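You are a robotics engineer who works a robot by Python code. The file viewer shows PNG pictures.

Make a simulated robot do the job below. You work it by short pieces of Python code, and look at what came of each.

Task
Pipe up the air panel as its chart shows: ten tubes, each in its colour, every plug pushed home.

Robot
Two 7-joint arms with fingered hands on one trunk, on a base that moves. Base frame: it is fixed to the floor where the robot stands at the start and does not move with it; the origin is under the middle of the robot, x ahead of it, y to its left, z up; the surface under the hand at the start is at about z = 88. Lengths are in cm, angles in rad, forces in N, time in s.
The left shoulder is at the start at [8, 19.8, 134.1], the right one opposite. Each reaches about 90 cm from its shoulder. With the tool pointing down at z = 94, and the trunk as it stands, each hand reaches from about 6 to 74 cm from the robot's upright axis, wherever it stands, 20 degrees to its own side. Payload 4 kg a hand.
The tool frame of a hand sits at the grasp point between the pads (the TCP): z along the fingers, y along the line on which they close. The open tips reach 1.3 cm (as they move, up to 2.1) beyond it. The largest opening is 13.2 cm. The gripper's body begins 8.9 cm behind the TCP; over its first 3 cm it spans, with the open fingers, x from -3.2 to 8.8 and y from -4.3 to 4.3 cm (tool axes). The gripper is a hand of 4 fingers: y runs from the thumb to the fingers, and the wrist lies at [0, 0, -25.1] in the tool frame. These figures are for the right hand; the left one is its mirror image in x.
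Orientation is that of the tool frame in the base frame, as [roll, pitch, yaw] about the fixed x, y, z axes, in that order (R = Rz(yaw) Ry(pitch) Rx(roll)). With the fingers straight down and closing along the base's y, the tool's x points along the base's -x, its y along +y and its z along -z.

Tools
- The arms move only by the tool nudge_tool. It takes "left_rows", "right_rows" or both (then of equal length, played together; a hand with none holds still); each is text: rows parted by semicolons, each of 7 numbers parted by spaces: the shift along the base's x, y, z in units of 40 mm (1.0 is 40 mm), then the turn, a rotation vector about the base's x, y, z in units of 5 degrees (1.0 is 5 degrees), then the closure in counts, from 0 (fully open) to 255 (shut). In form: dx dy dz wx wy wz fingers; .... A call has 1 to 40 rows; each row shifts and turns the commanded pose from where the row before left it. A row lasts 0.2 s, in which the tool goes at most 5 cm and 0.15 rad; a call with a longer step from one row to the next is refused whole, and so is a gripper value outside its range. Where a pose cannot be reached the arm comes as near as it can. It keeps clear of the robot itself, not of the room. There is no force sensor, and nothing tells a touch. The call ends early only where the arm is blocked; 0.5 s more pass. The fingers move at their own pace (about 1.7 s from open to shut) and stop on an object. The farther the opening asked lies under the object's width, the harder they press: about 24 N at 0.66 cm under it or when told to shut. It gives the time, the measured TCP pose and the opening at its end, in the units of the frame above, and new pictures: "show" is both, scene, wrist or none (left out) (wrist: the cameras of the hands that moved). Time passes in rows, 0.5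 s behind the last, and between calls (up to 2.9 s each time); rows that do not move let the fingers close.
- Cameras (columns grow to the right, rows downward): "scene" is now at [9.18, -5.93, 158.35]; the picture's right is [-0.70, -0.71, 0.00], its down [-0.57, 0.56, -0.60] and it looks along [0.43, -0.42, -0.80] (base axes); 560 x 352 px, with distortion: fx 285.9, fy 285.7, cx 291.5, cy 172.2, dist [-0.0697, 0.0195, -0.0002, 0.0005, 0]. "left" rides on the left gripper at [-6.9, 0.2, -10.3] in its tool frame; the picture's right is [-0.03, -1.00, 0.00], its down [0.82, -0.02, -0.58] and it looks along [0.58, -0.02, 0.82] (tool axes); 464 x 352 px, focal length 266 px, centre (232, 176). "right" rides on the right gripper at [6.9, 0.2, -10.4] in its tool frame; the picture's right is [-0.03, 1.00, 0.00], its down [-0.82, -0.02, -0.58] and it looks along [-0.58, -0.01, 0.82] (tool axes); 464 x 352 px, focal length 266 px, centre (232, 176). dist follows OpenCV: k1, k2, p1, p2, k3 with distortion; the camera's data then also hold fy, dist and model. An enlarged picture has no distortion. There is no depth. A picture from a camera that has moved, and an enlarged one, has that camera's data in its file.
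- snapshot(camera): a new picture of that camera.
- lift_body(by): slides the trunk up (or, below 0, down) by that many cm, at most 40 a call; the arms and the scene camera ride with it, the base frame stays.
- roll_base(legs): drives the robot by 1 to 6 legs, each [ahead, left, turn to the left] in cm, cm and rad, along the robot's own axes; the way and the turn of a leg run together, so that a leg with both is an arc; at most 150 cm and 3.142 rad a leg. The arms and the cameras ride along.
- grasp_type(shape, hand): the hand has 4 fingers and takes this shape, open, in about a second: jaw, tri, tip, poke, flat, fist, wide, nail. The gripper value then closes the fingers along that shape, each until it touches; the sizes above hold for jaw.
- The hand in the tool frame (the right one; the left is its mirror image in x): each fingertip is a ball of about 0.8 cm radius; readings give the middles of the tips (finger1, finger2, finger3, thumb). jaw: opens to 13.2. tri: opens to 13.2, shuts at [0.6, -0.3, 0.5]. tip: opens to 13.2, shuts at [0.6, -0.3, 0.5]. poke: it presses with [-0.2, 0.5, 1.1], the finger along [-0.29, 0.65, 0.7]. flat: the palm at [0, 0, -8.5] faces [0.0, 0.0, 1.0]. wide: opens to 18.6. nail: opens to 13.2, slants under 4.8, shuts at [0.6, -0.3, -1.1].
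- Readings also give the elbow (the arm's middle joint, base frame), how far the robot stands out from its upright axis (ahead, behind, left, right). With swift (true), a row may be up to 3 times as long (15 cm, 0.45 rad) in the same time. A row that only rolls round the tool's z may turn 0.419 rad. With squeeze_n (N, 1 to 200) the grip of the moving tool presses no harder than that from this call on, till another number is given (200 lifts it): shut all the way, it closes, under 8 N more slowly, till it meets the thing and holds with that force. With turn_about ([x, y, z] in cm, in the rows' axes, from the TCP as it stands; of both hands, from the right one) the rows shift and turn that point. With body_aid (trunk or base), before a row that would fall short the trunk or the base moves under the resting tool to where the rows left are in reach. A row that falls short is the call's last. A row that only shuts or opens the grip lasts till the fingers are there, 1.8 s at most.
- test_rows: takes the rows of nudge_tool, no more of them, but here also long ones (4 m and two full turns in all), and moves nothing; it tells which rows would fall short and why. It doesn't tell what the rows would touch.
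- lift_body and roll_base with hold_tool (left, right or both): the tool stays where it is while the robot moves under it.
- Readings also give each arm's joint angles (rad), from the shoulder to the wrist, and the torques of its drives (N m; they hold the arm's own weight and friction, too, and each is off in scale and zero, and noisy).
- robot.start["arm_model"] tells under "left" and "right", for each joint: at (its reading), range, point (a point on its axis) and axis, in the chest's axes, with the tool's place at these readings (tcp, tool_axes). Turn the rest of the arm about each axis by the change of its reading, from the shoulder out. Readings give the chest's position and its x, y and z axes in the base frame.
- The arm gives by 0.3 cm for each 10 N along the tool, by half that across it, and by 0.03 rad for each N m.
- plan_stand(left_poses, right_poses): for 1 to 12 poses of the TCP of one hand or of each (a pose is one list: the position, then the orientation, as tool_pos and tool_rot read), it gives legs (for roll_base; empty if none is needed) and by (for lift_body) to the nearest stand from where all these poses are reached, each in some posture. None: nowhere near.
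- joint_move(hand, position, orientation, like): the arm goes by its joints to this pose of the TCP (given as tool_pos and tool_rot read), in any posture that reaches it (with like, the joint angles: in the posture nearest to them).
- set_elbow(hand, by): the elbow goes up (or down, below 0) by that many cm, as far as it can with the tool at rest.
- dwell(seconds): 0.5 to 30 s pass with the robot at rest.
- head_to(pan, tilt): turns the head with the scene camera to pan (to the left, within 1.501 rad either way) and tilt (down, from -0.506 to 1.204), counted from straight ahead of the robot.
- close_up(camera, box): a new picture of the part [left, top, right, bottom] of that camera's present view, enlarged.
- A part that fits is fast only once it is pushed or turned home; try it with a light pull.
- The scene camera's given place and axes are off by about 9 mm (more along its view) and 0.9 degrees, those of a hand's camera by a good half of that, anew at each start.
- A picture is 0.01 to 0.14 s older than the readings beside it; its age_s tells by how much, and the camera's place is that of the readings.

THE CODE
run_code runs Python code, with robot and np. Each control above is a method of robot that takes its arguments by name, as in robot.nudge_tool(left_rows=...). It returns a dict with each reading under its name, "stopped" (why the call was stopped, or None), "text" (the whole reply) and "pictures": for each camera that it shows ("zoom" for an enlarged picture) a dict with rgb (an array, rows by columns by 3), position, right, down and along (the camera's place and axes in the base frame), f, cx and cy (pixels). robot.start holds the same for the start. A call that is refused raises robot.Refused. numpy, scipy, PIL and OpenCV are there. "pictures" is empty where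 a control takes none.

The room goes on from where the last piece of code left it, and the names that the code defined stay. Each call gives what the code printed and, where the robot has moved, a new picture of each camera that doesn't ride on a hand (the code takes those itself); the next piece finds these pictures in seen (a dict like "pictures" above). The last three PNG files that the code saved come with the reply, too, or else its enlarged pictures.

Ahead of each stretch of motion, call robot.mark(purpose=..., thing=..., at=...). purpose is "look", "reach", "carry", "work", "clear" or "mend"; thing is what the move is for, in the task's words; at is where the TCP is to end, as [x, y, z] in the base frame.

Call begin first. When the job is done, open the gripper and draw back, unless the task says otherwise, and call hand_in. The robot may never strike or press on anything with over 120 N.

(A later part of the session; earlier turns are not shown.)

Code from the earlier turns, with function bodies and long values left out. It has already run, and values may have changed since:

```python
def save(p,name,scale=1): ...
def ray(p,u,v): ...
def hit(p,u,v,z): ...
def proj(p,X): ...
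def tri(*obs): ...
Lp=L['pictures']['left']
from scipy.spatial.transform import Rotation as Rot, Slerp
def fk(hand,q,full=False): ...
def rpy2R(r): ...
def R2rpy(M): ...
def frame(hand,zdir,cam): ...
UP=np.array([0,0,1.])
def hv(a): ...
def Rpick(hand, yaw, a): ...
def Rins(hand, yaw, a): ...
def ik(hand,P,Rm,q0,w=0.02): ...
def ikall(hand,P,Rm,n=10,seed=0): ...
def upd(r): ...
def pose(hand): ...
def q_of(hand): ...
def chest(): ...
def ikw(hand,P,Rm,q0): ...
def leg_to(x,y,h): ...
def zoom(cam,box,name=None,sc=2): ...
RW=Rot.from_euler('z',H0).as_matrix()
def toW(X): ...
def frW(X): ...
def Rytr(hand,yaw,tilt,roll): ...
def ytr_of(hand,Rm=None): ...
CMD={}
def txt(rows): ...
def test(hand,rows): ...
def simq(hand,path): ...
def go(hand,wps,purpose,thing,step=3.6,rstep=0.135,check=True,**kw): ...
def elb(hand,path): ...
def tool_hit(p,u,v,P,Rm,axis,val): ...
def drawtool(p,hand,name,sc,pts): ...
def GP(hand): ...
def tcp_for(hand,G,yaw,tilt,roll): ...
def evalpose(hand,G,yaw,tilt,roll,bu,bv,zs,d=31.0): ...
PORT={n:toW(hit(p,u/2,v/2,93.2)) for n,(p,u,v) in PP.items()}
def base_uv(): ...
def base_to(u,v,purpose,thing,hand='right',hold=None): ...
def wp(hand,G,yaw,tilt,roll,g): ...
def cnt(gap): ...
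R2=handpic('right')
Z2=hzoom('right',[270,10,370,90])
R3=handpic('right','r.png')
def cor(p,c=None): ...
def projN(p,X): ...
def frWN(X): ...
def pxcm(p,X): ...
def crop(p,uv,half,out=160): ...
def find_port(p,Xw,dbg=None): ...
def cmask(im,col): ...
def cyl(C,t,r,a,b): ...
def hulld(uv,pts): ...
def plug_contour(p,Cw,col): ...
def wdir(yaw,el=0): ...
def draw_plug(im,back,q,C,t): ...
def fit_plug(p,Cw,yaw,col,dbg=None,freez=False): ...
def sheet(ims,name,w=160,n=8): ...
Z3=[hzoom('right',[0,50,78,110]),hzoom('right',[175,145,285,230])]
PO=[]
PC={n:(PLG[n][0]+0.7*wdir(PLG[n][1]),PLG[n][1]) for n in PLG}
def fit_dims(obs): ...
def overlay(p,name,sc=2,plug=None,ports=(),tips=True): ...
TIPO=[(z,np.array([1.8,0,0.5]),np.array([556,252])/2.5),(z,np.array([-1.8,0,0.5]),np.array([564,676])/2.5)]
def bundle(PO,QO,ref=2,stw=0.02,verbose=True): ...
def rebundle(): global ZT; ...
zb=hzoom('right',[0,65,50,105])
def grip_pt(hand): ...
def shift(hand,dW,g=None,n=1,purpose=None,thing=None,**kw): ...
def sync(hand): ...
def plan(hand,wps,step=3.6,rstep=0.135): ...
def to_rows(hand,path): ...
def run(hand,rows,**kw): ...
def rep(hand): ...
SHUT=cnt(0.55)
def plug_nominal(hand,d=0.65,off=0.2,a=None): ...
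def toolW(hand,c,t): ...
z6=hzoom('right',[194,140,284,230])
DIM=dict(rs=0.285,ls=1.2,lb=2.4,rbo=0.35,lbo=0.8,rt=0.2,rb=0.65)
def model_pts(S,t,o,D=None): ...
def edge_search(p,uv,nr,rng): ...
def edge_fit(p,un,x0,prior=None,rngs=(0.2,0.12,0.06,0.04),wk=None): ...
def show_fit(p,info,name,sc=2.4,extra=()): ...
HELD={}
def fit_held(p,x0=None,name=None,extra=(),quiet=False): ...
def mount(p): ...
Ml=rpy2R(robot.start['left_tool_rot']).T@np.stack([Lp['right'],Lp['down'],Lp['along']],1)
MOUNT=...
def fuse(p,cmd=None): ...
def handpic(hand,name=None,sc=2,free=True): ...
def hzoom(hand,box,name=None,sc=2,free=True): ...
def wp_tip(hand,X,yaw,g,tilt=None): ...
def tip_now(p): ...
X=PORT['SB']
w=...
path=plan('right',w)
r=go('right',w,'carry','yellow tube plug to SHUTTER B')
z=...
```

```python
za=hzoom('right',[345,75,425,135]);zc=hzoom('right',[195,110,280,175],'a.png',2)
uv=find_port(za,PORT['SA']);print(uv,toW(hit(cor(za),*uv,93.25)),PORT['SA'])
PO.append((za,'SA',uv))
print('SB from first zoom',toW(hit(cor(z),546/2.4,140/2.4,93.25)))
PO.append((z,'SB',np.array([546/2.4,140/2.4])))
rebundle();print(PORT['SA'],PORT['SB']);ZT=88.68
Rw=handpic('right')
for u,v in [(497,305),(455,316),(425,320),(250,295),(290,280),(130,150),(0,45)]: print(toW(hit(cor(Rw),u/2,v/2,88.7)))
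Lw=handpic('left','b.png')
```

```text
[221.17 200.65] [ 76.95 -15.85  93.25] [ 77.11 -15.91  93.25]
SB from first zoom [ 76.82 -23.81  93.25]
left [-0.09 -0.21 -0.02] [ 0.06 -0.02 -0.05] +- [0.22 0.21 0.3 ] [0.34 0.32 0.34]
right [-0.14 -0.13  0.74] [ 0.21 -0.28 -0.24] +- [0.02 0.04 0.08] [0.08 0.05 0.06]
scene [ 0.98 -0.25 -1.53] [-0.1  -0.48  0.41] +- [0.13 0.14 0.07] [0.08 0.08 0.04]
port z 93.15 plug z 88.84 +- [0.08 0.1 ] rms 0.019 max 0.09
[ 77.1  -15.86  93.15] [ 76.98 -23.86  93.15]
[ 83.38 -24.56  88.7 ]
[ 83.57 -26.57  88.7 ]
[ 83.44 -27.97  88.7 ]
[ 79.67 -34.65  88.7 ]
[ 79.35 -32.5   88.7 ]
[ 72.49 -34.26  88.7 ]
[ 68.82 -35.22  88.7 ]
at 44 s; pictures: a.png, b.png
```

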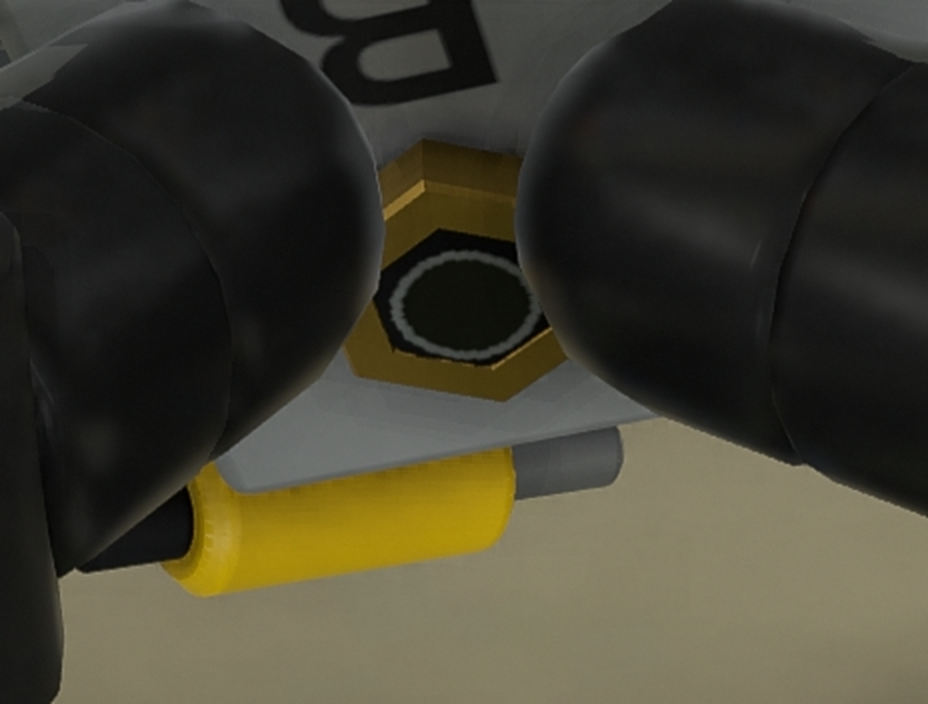

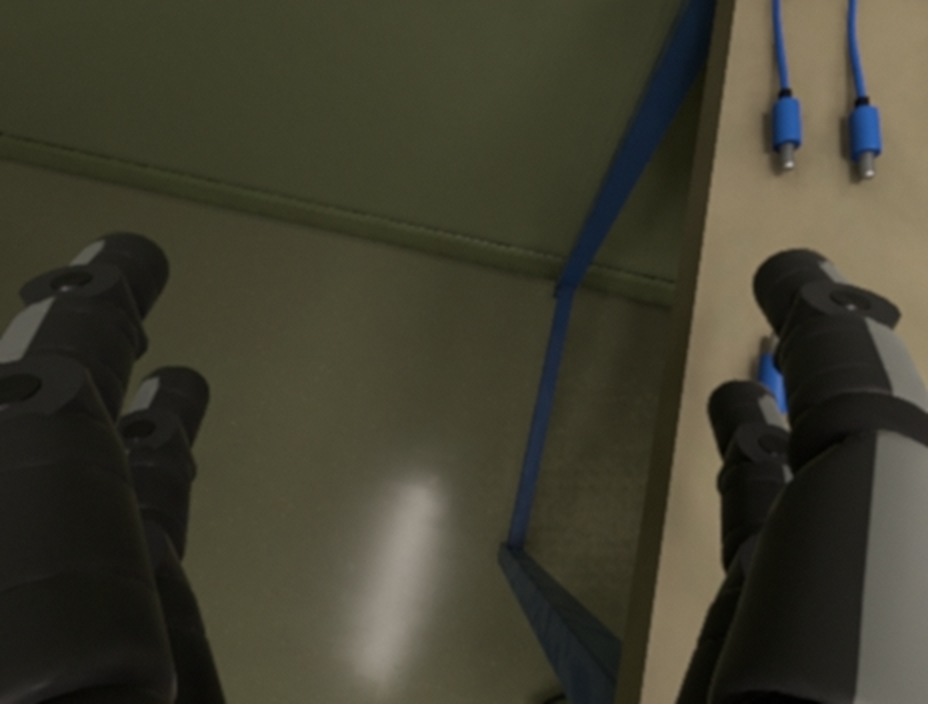

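```python
w=[wp('right',[75,-25,102],-15,22,170,cnt(2.2)),wp('right',[64,-38,105],-10,40,70,cnt(2.2)),wp('right',[55,-45,103],0,48,0,cnt(2.2))]
r=go('right',w,'mend','dropped yellow tube plug')
handpic('right','r.png');_=zoom('scene',[350,125,520,290],'b.png',2.4)
```

```text
right t 49.4 grip [ 54.99 -45.08 102.95] ytr [ 0.1 48.3 -0.1] gap 2.25 meas-cmd [-0.02 -0.08 -0.04] tq [-0.71, 17.39, 13.28, 6.43, 0.53, 0.58, 0.03]
at 49 s; pictures: scene, r.png, b.png
```

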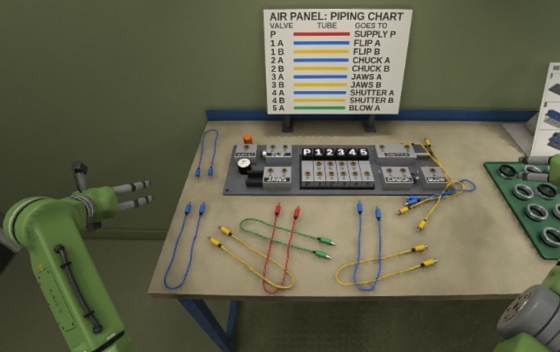

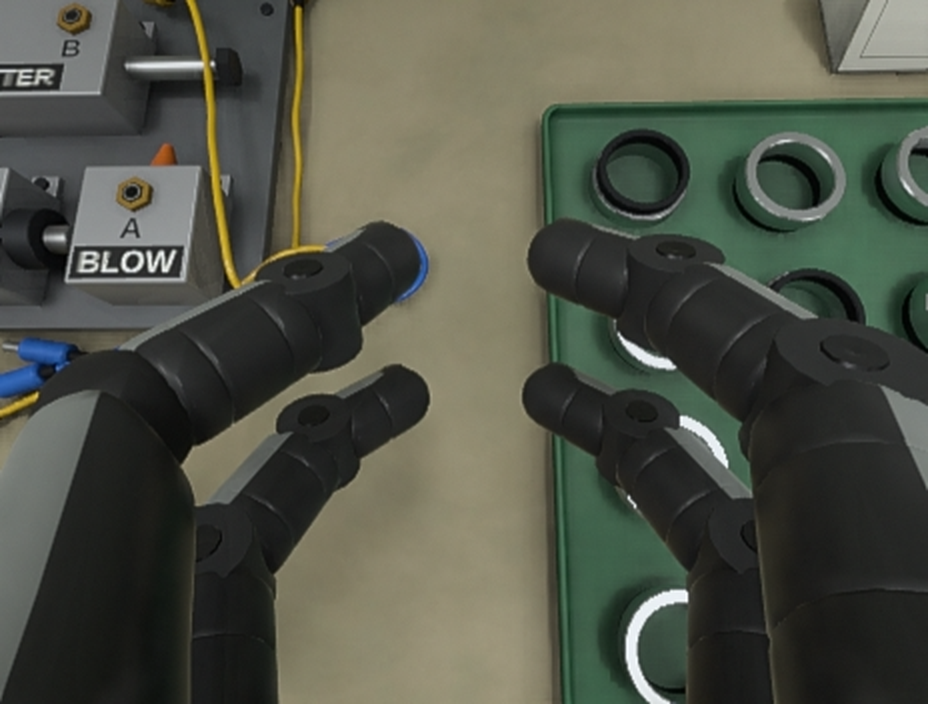

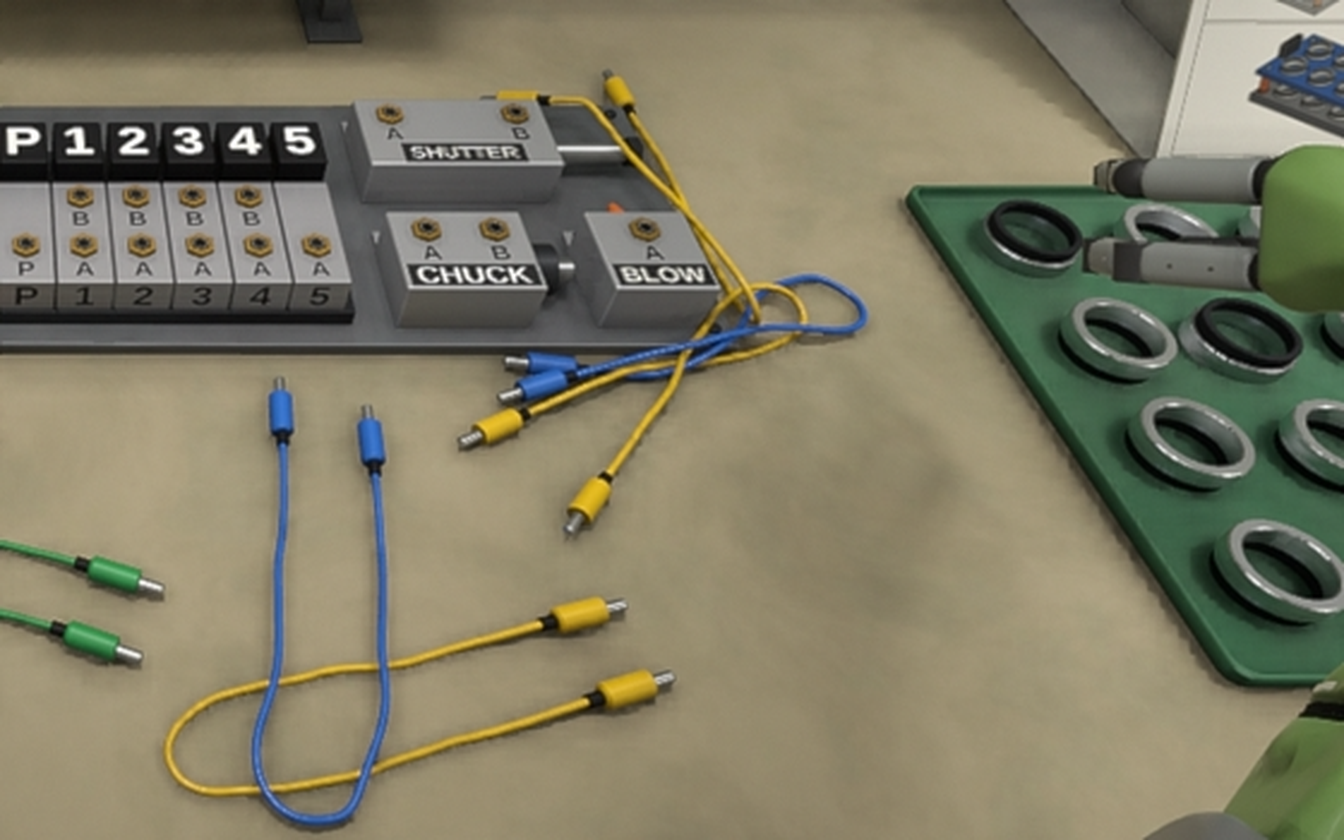

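```python
T1=zoom('scene',[428,168,482,210],'a.png',2.4)
T2=zoom('scene',[392,180,462,236],'b.png',2.2)
T3=zoom('scene',[400,128,470,185],'c.png',2)
```

```text
at 49 s; pictures: a.png, b.png, c.png
```

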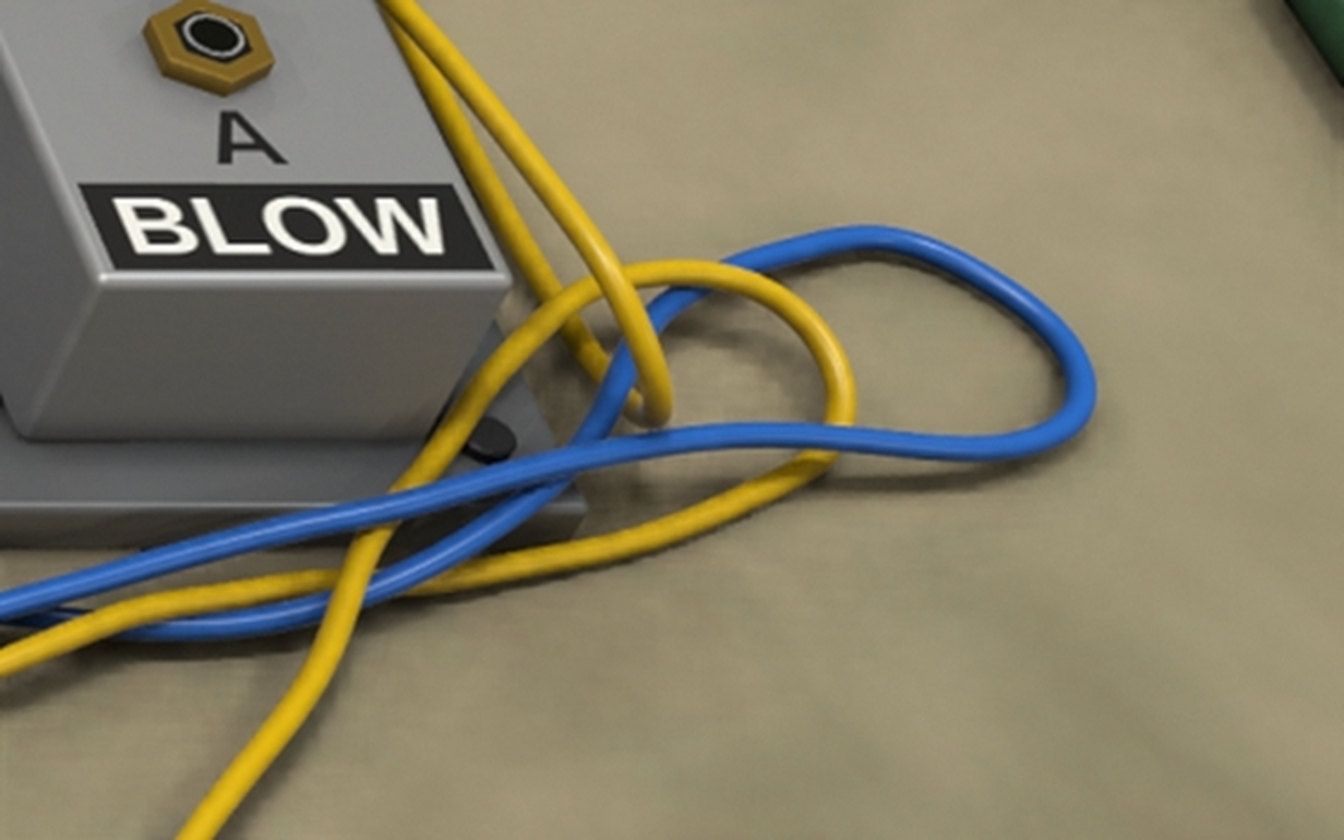

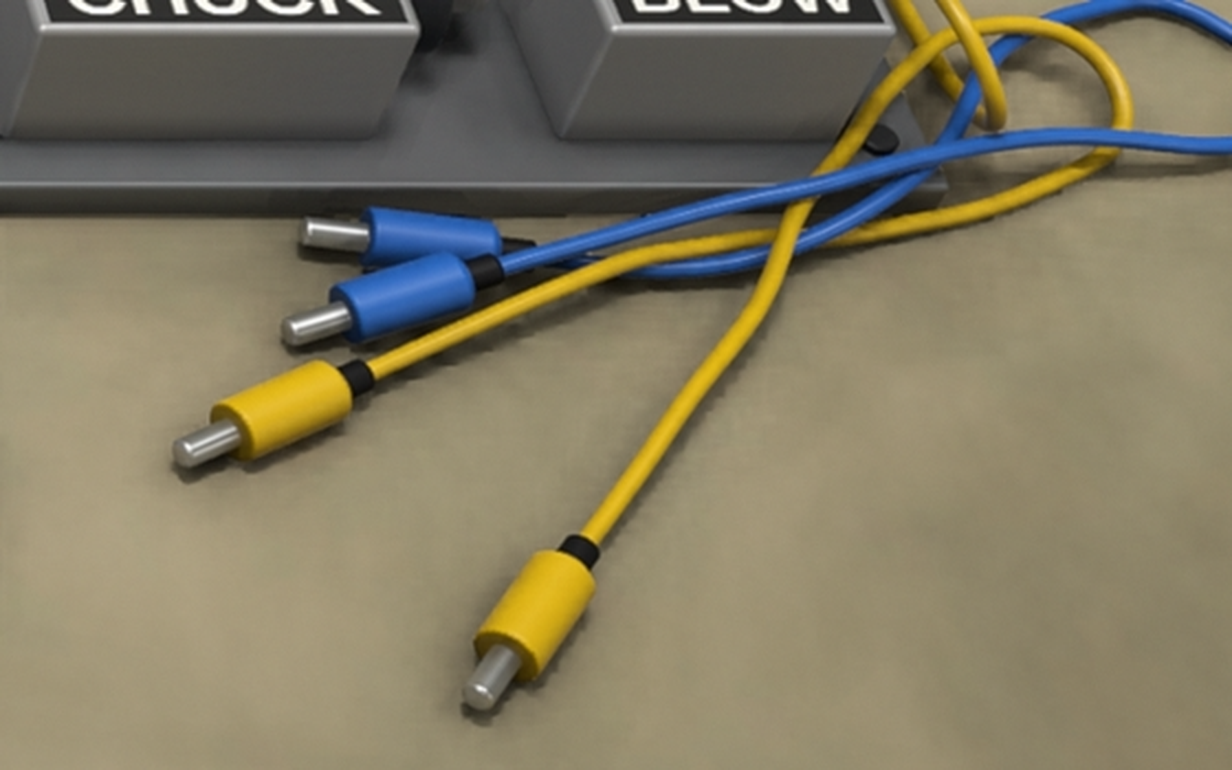

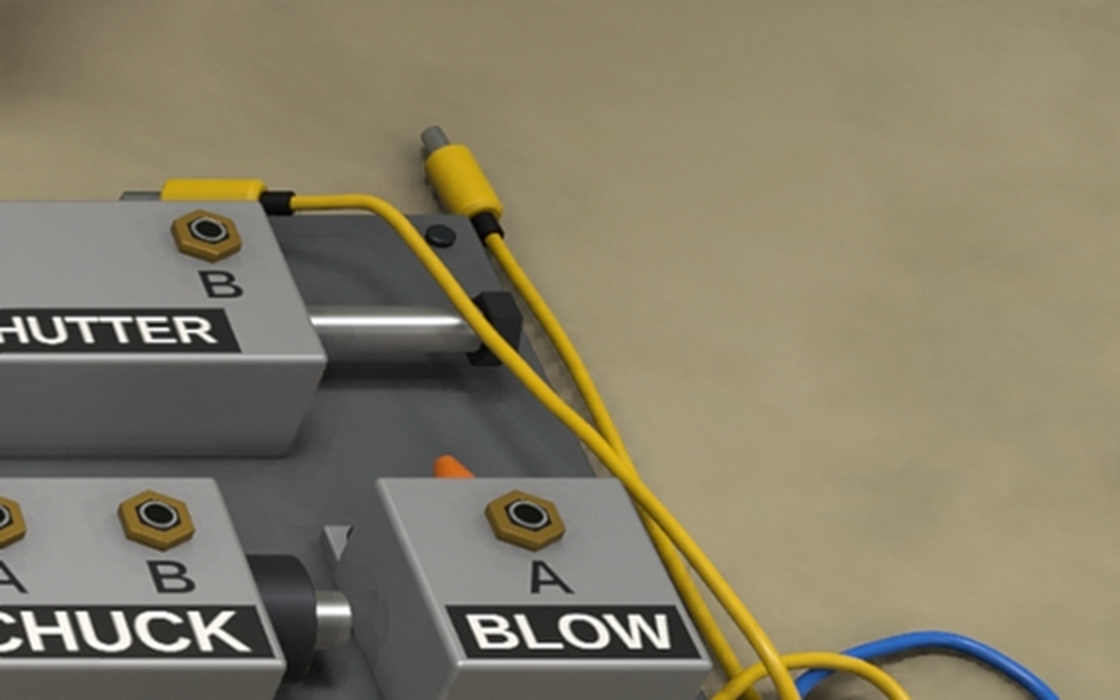

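```python
H1=hzoom('right',[70,60,225,178],'a.png',2.6)
Hh=handpic('right')
def curve3(pa,A,pb,Bc):
    """points of curve A (picture pa) matched on polyline Bc (picture pb)"""
    qa,qb=cor(pa),cor(pb);Bc=np.array(Bc,float);t=np.linspace(0,len(Bc)-1,200);Bd=np.stack([np.interp(t,np.arange(len(Bc)),Bc[:,k]) for k in (0,1)],1)
    for a in A:
        res=[tri((qa,*a),(qb,*b)) for b in Bd];i=int(np.argmin([x[1][0] for x in res]));print(np.array(a).round(0),toW(res[i][0]),res[i][1])
curve3(T1,np.array([(420,25),(520,150),(600,255),(650,360),(660,410)])/2.4,Hh,np.array([(195,10),(208,80),(213,160),(222,230),(232,275),(238,286)])/2)
for n,(u,v,zz) in dict(blowFR=(510,282,92.75),blowFL=(102,277,92.75),plateFR=(585,503,89.0),lowleg=(575,335,88.25),lowleg2=(635,410,88.25),bluebend=(1088,400,88.3),yDbend=(845,400,89)).items(): print(n,toW(hit(cor(T1),u/2.4,v/2.4,zz)))
```

```text
[175.  10.] [ 67.5  -32.21  92.34] [0.0, 0.0]
[217.  62.] [ 64.95 -32.73  92.29] [0.01, 0.01]
[250. 106.] [ 63.06 -33.22  92.1 ] [0.01, 0.01]
[271. 150.] [ 61.92 -33.58  91.5 ] [0.29, 0.29]
[275. 171.] [ 61.69 -33.61  91.16] [0.64, 0.64]
blowFR [ 61.96 -31.25  92.75]
blowFL [ 62.13 -25.53  92.75]
plateFR [ 60.98 -33.41  89.  ]
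lowleg [ 64.89 -35.1   88.25]
lowleg2 [ 63.39 -35.4   88.25]
bluebend [ 63.46 -42.16  88.3 ]
yDbend [ 62.91 -38.01  89.  ]
at 49 s; pictures: a.png
```

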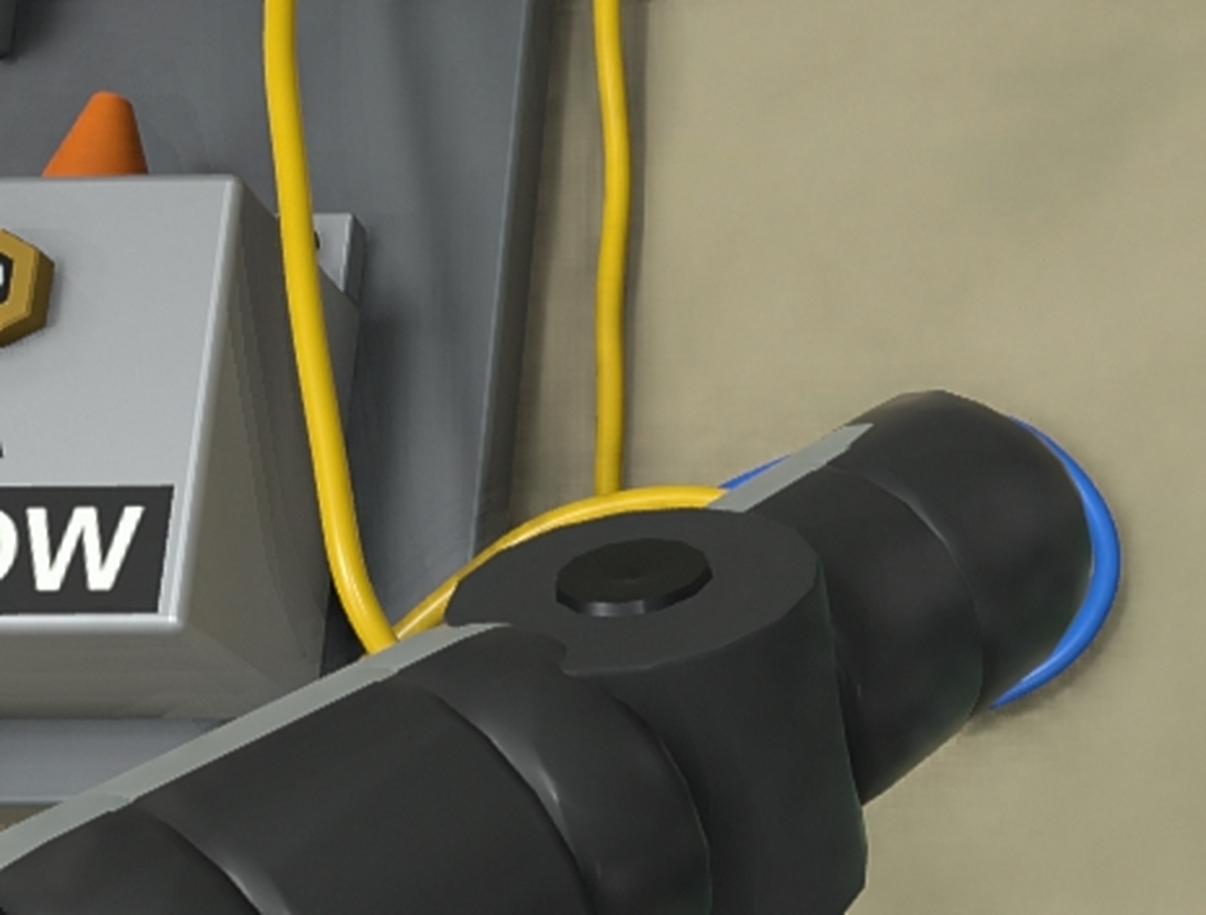

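```python
curve3(H1,np.array([(1110,560),(1075,660),(1060,455)])/2.6,T1,np.array([(760,255),(870,238),(960,268),(1050,325),(1088,400),(1040,440),(950,447),(800,435)])/2.4)
G=np.array([63.4,-42.0,88.87])
r=go('right',[wp('right',G+[-1.5,-0.5,5],0,36,0,cnt(1.8)),wp('right',G+[0,0,1.6],0,35,0,cnt(1.8))],'mend','blue tube (out of the tangle)',step=3)
z=hzoom('right',[140,110,330,255],'a.png',2.4)
print(toW(hit(cor(z),*projN(cor(z),frW(G))[0],88.3)),projN(cor(z),frW([63.4,-42,88.3]))*2.4)
```

```text
[427. 215.] [ 66.2  -41.95  84.15] [0.0, 0.0]
[413. 254.] [ 63.27 -41.76  87.61] [0.05, 0.05]
[408. 175.] [ 66.19 -41.59  88.16] [0.01, 0.01]
right t 52.1 grip [ 63.53 -41.98  90.33] ytr [ 0.5 35.2 -0. ] gap 1.68 meas-cmd [ 0.13  0.03 -0.13] tq [-0.49, 20.56, 13.44, 6.24, 0.36, 0.58, 0.0]
[ 63.36 -42.    88.3 ] [[573.63 492.4 ]]
at 52 s; pictures: scene, a.png
```

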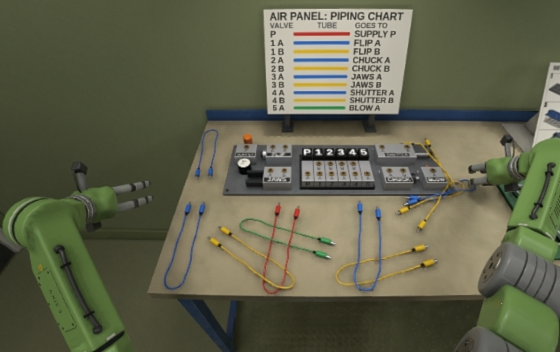

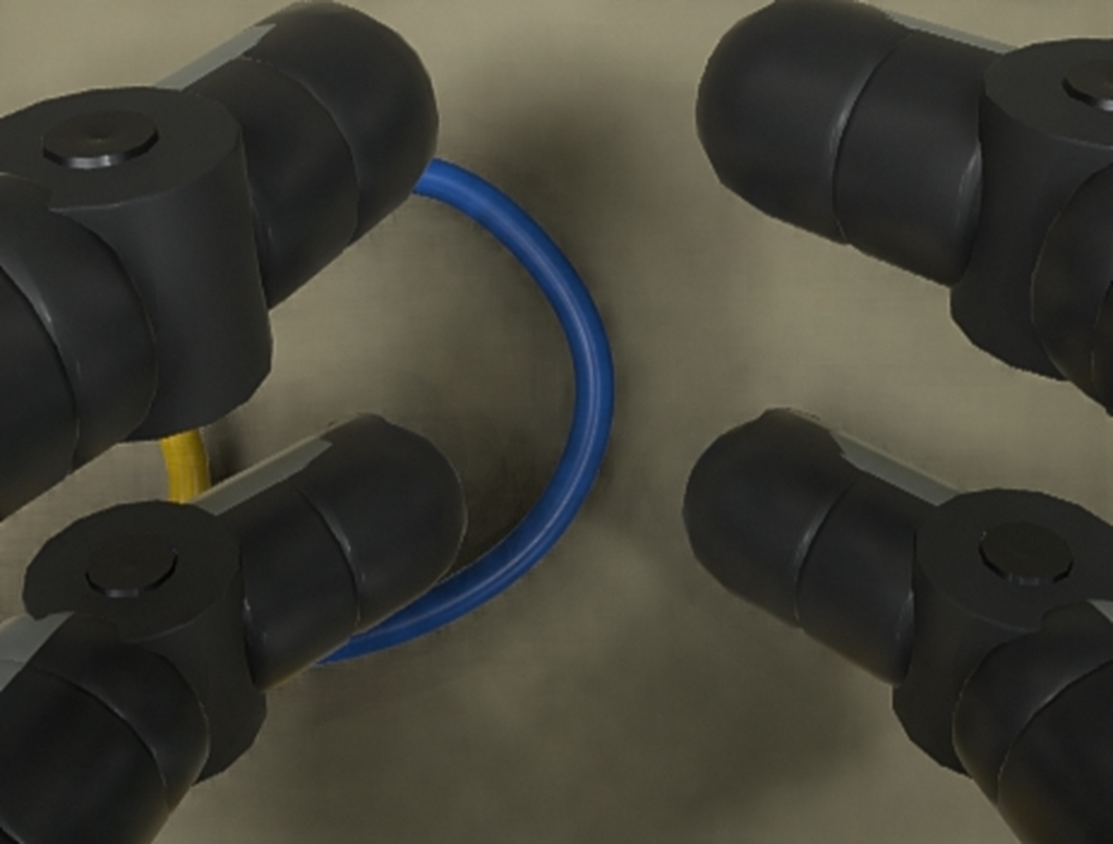

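```python
G=np.array([64.0,-42.1,88.93])
r=go('right',[wp('right',G,0,35,0,cnt(1.8))],'mend','blue tube (out of the tangle)',step=1.0)
r=run('right',[np.r_[0,0,0,0,0,0,255]],squeeze_n=8);rep('right')
z=hzoom('right',[140,110,330,255],'a.png',2)
r=go('right',[wp('right',[61,-44.5,88.93],0,35,0,255),wp('right',[54,-44.8,88.93],0,35,0,255),wp('right',[48,-44.5,88.93],0,35,0,255)],'mend','blue tube (out of the tangle)',step=1.6)
handpic('right','r.png');_=zoom('scene',[380,125,540,280],'b.png',2.4)
```

```text
right t 52.9 grip [ 64.09 -42.2   89.06] ytr [ 0.5 35.2 -0. ] gap 1.69 meas-cmd [ 0.09 -0.09  0.14] tq [0.24, 18.78, 11.55, 5.27, -0.02, 0.35, -0.03]
right t 54.0 grip [ 64.07 -42.05  89.08] ytr [ 0.5 35.2 -0. ] gap 0.0 meas-cmd [0.06 0.06 0.16] tq [0.09, 18.97, 12.02, 5.75, 0.05, 0.38, -0.02]
right t 57.1 grip [ 47.85 -44.46  88.97] ytr [ 0.2 35.3  0. ] gap 0.0 meas-cmd [-0.16  0.05  0.05] tq [0.53, 13.73, 10.84, 4.64, -0.01, -0.14, 0.05]
at 57 s; pictures: scene, a.png, r.png, b.png
```

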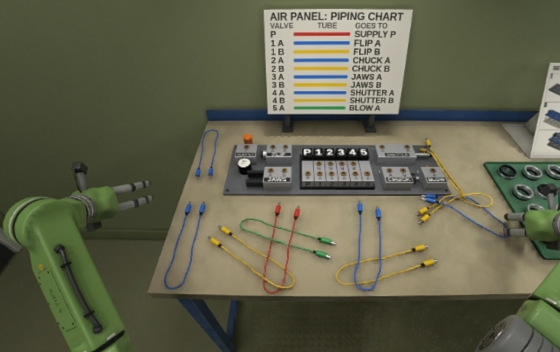

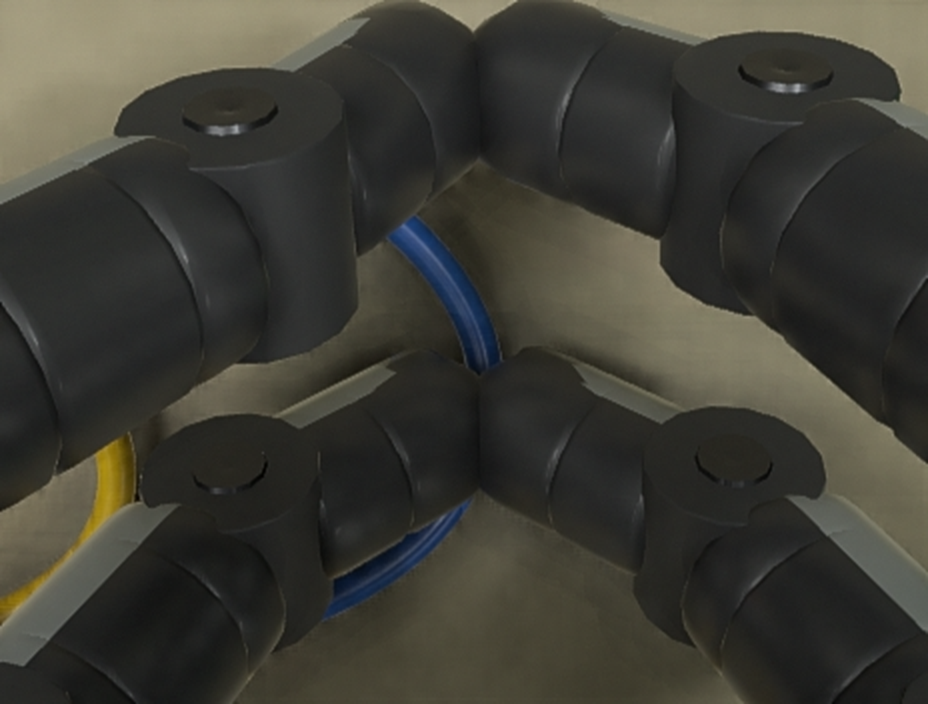

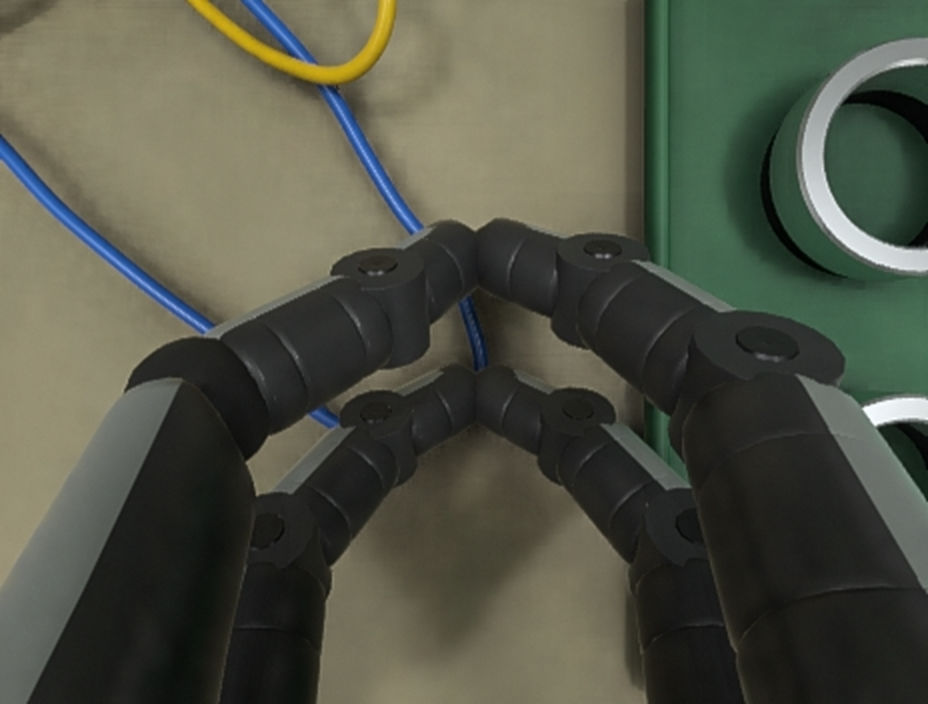

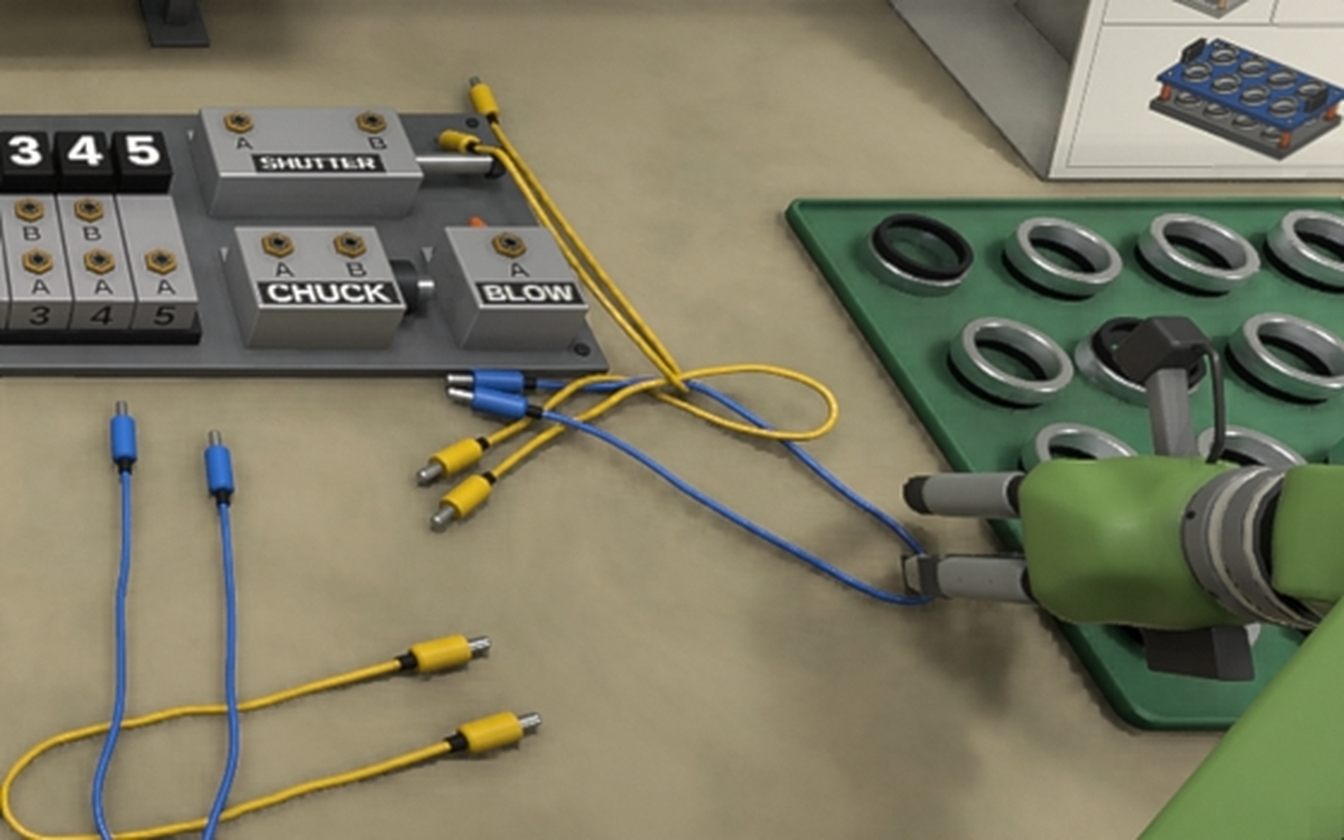

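```python
r=go('right',[wp('right',[41,-44.3,88.97],0,35,0,255),wp('right',[36.3,-45.5,88.97],0,35,0,255)],'mend','blue tube (out of the tangle)',step=2.2)
handpic('right','r.png');_=zoom('scene',[400,140,560,295],'b.png',2.4);_=zoom('scene',[425,180,505,250],'c.png',2.4)
```

```text
right t 59.6 grip [ 36.33 -45.39  89.15] ytr [ 0.3 35.1 -0. ] gap 0.0 meas-cmd [0.03 0.11 0.18] tq [0.11, 11.87, 11.34, 5.37, 0.11, 0.13, -0.01]
at 60 s; pictures: scene, r.png, b.png, c.png
```

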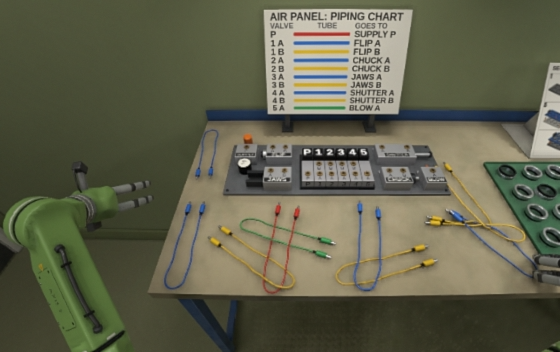

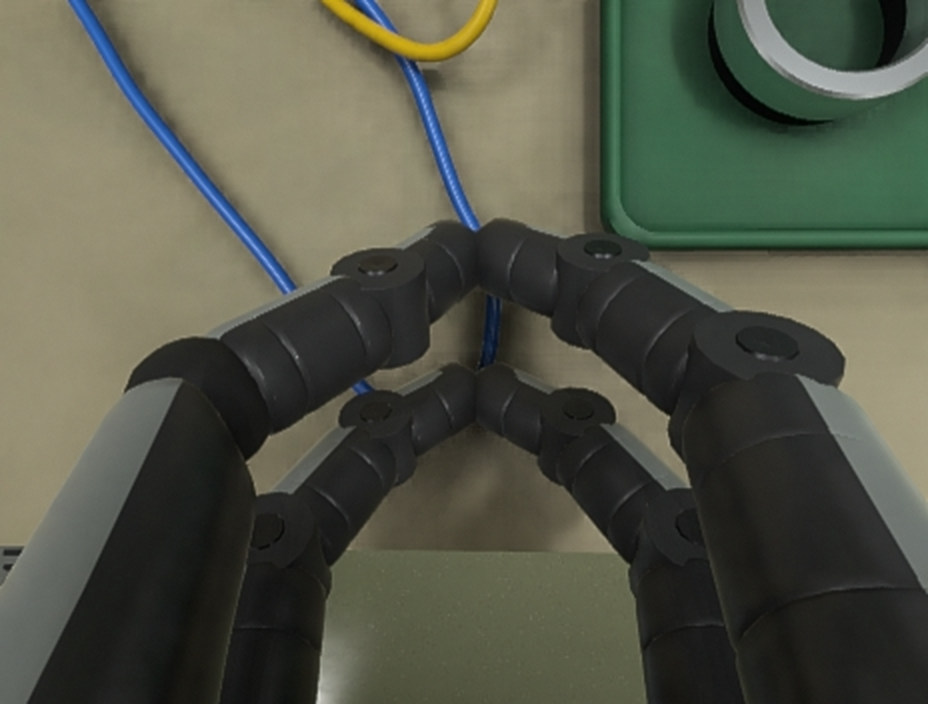

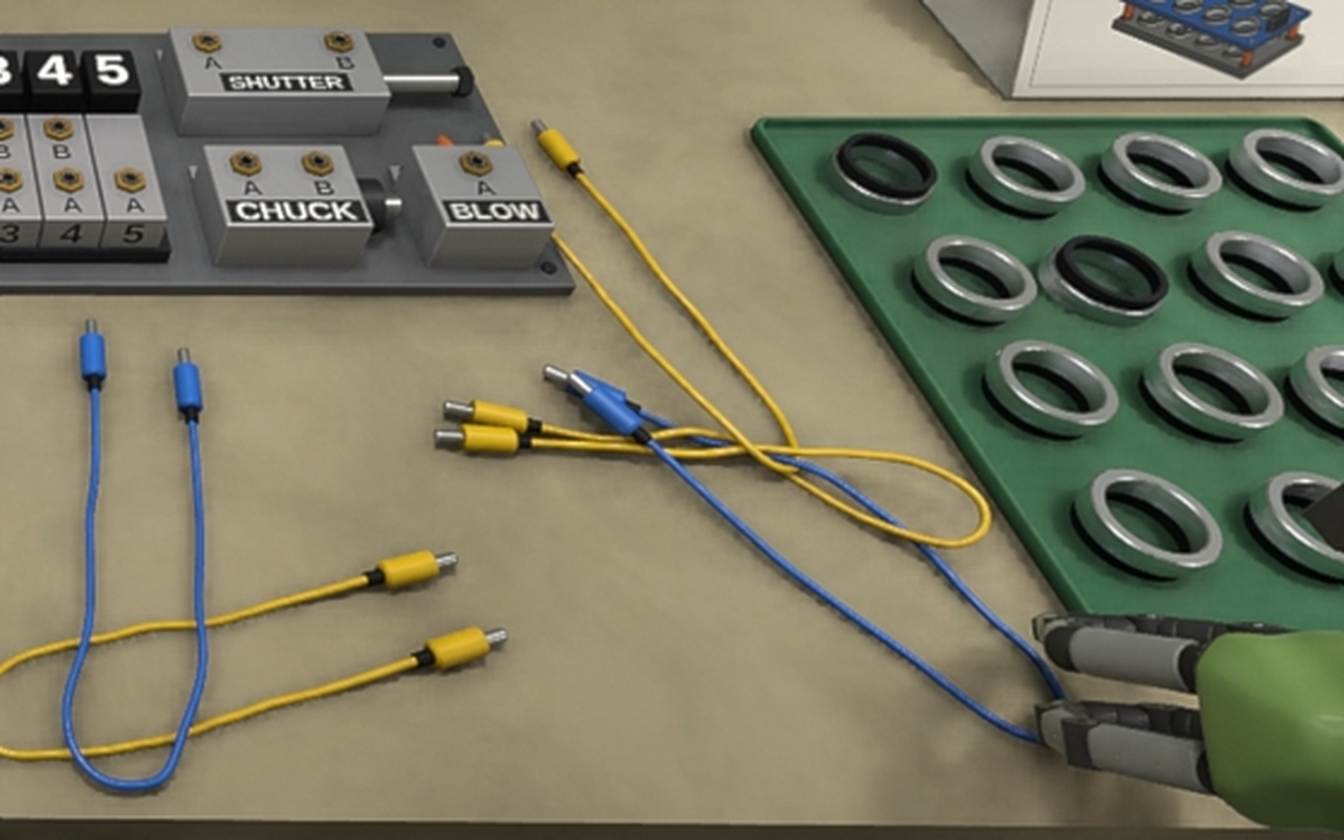

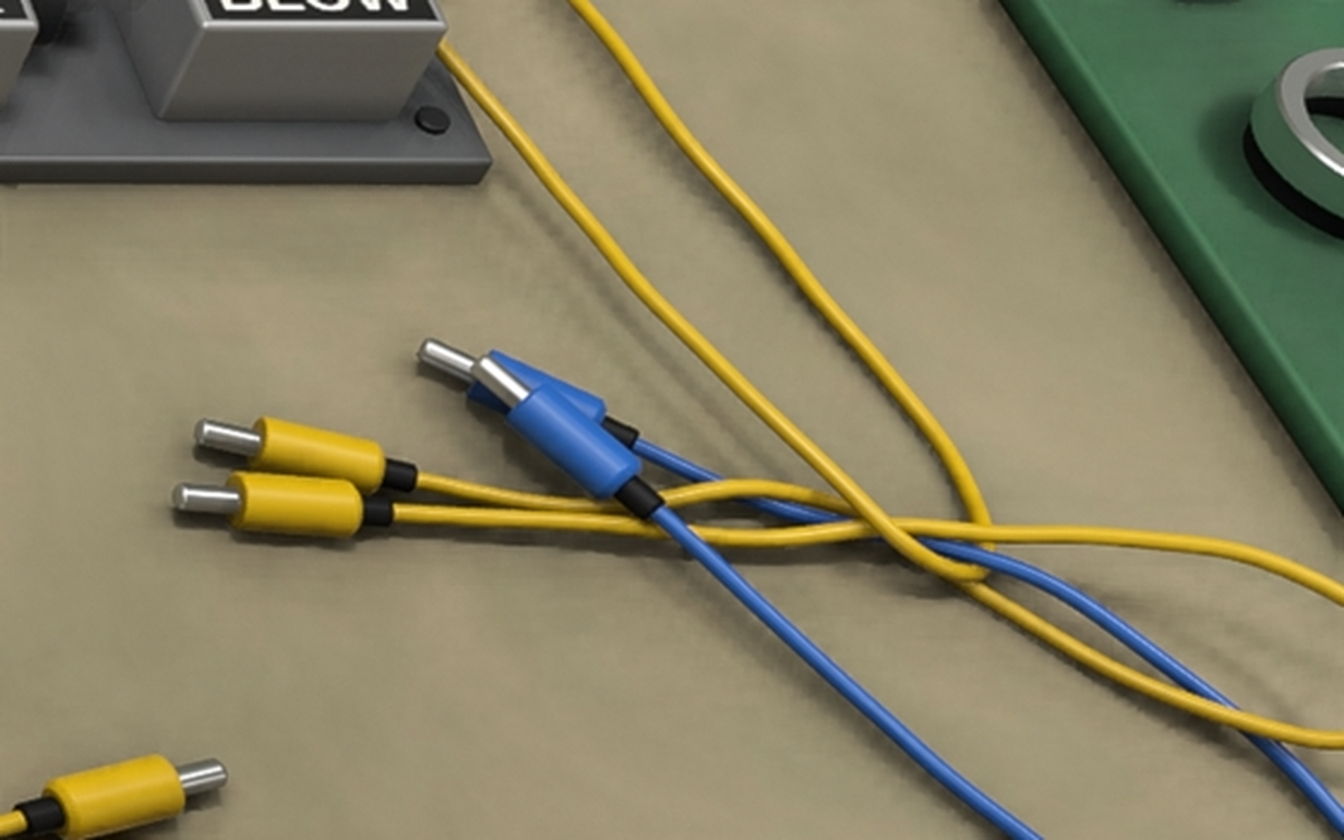

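```python
r=go('right',[wp('right',[35.3,-51,89.0],-5,35,0,255),wp('right',[35.5,-59,89.0],-12,35,0,255)],'mend','blue tube (out of the tangle)',step=2.2)
handpic('right','r.png');_=zoom('scene',[400,140,560,295],'b.png',2.4);_=zoom('scene',[440,185,540,270],'c.png',2.4)
```

```text
right t 61.9 grip [ 35.46 -58.97  89.07] ytr [-11.5  34.7  -0. ] gap 0.0 meas-cmd [-0.03  0.04  0.07] tq [0.74, 15.52, 11.87, 5.19, -0.15, 0.36, -0.11]
at 62 s; pictures: scene, r.png, b.png, c.png
```

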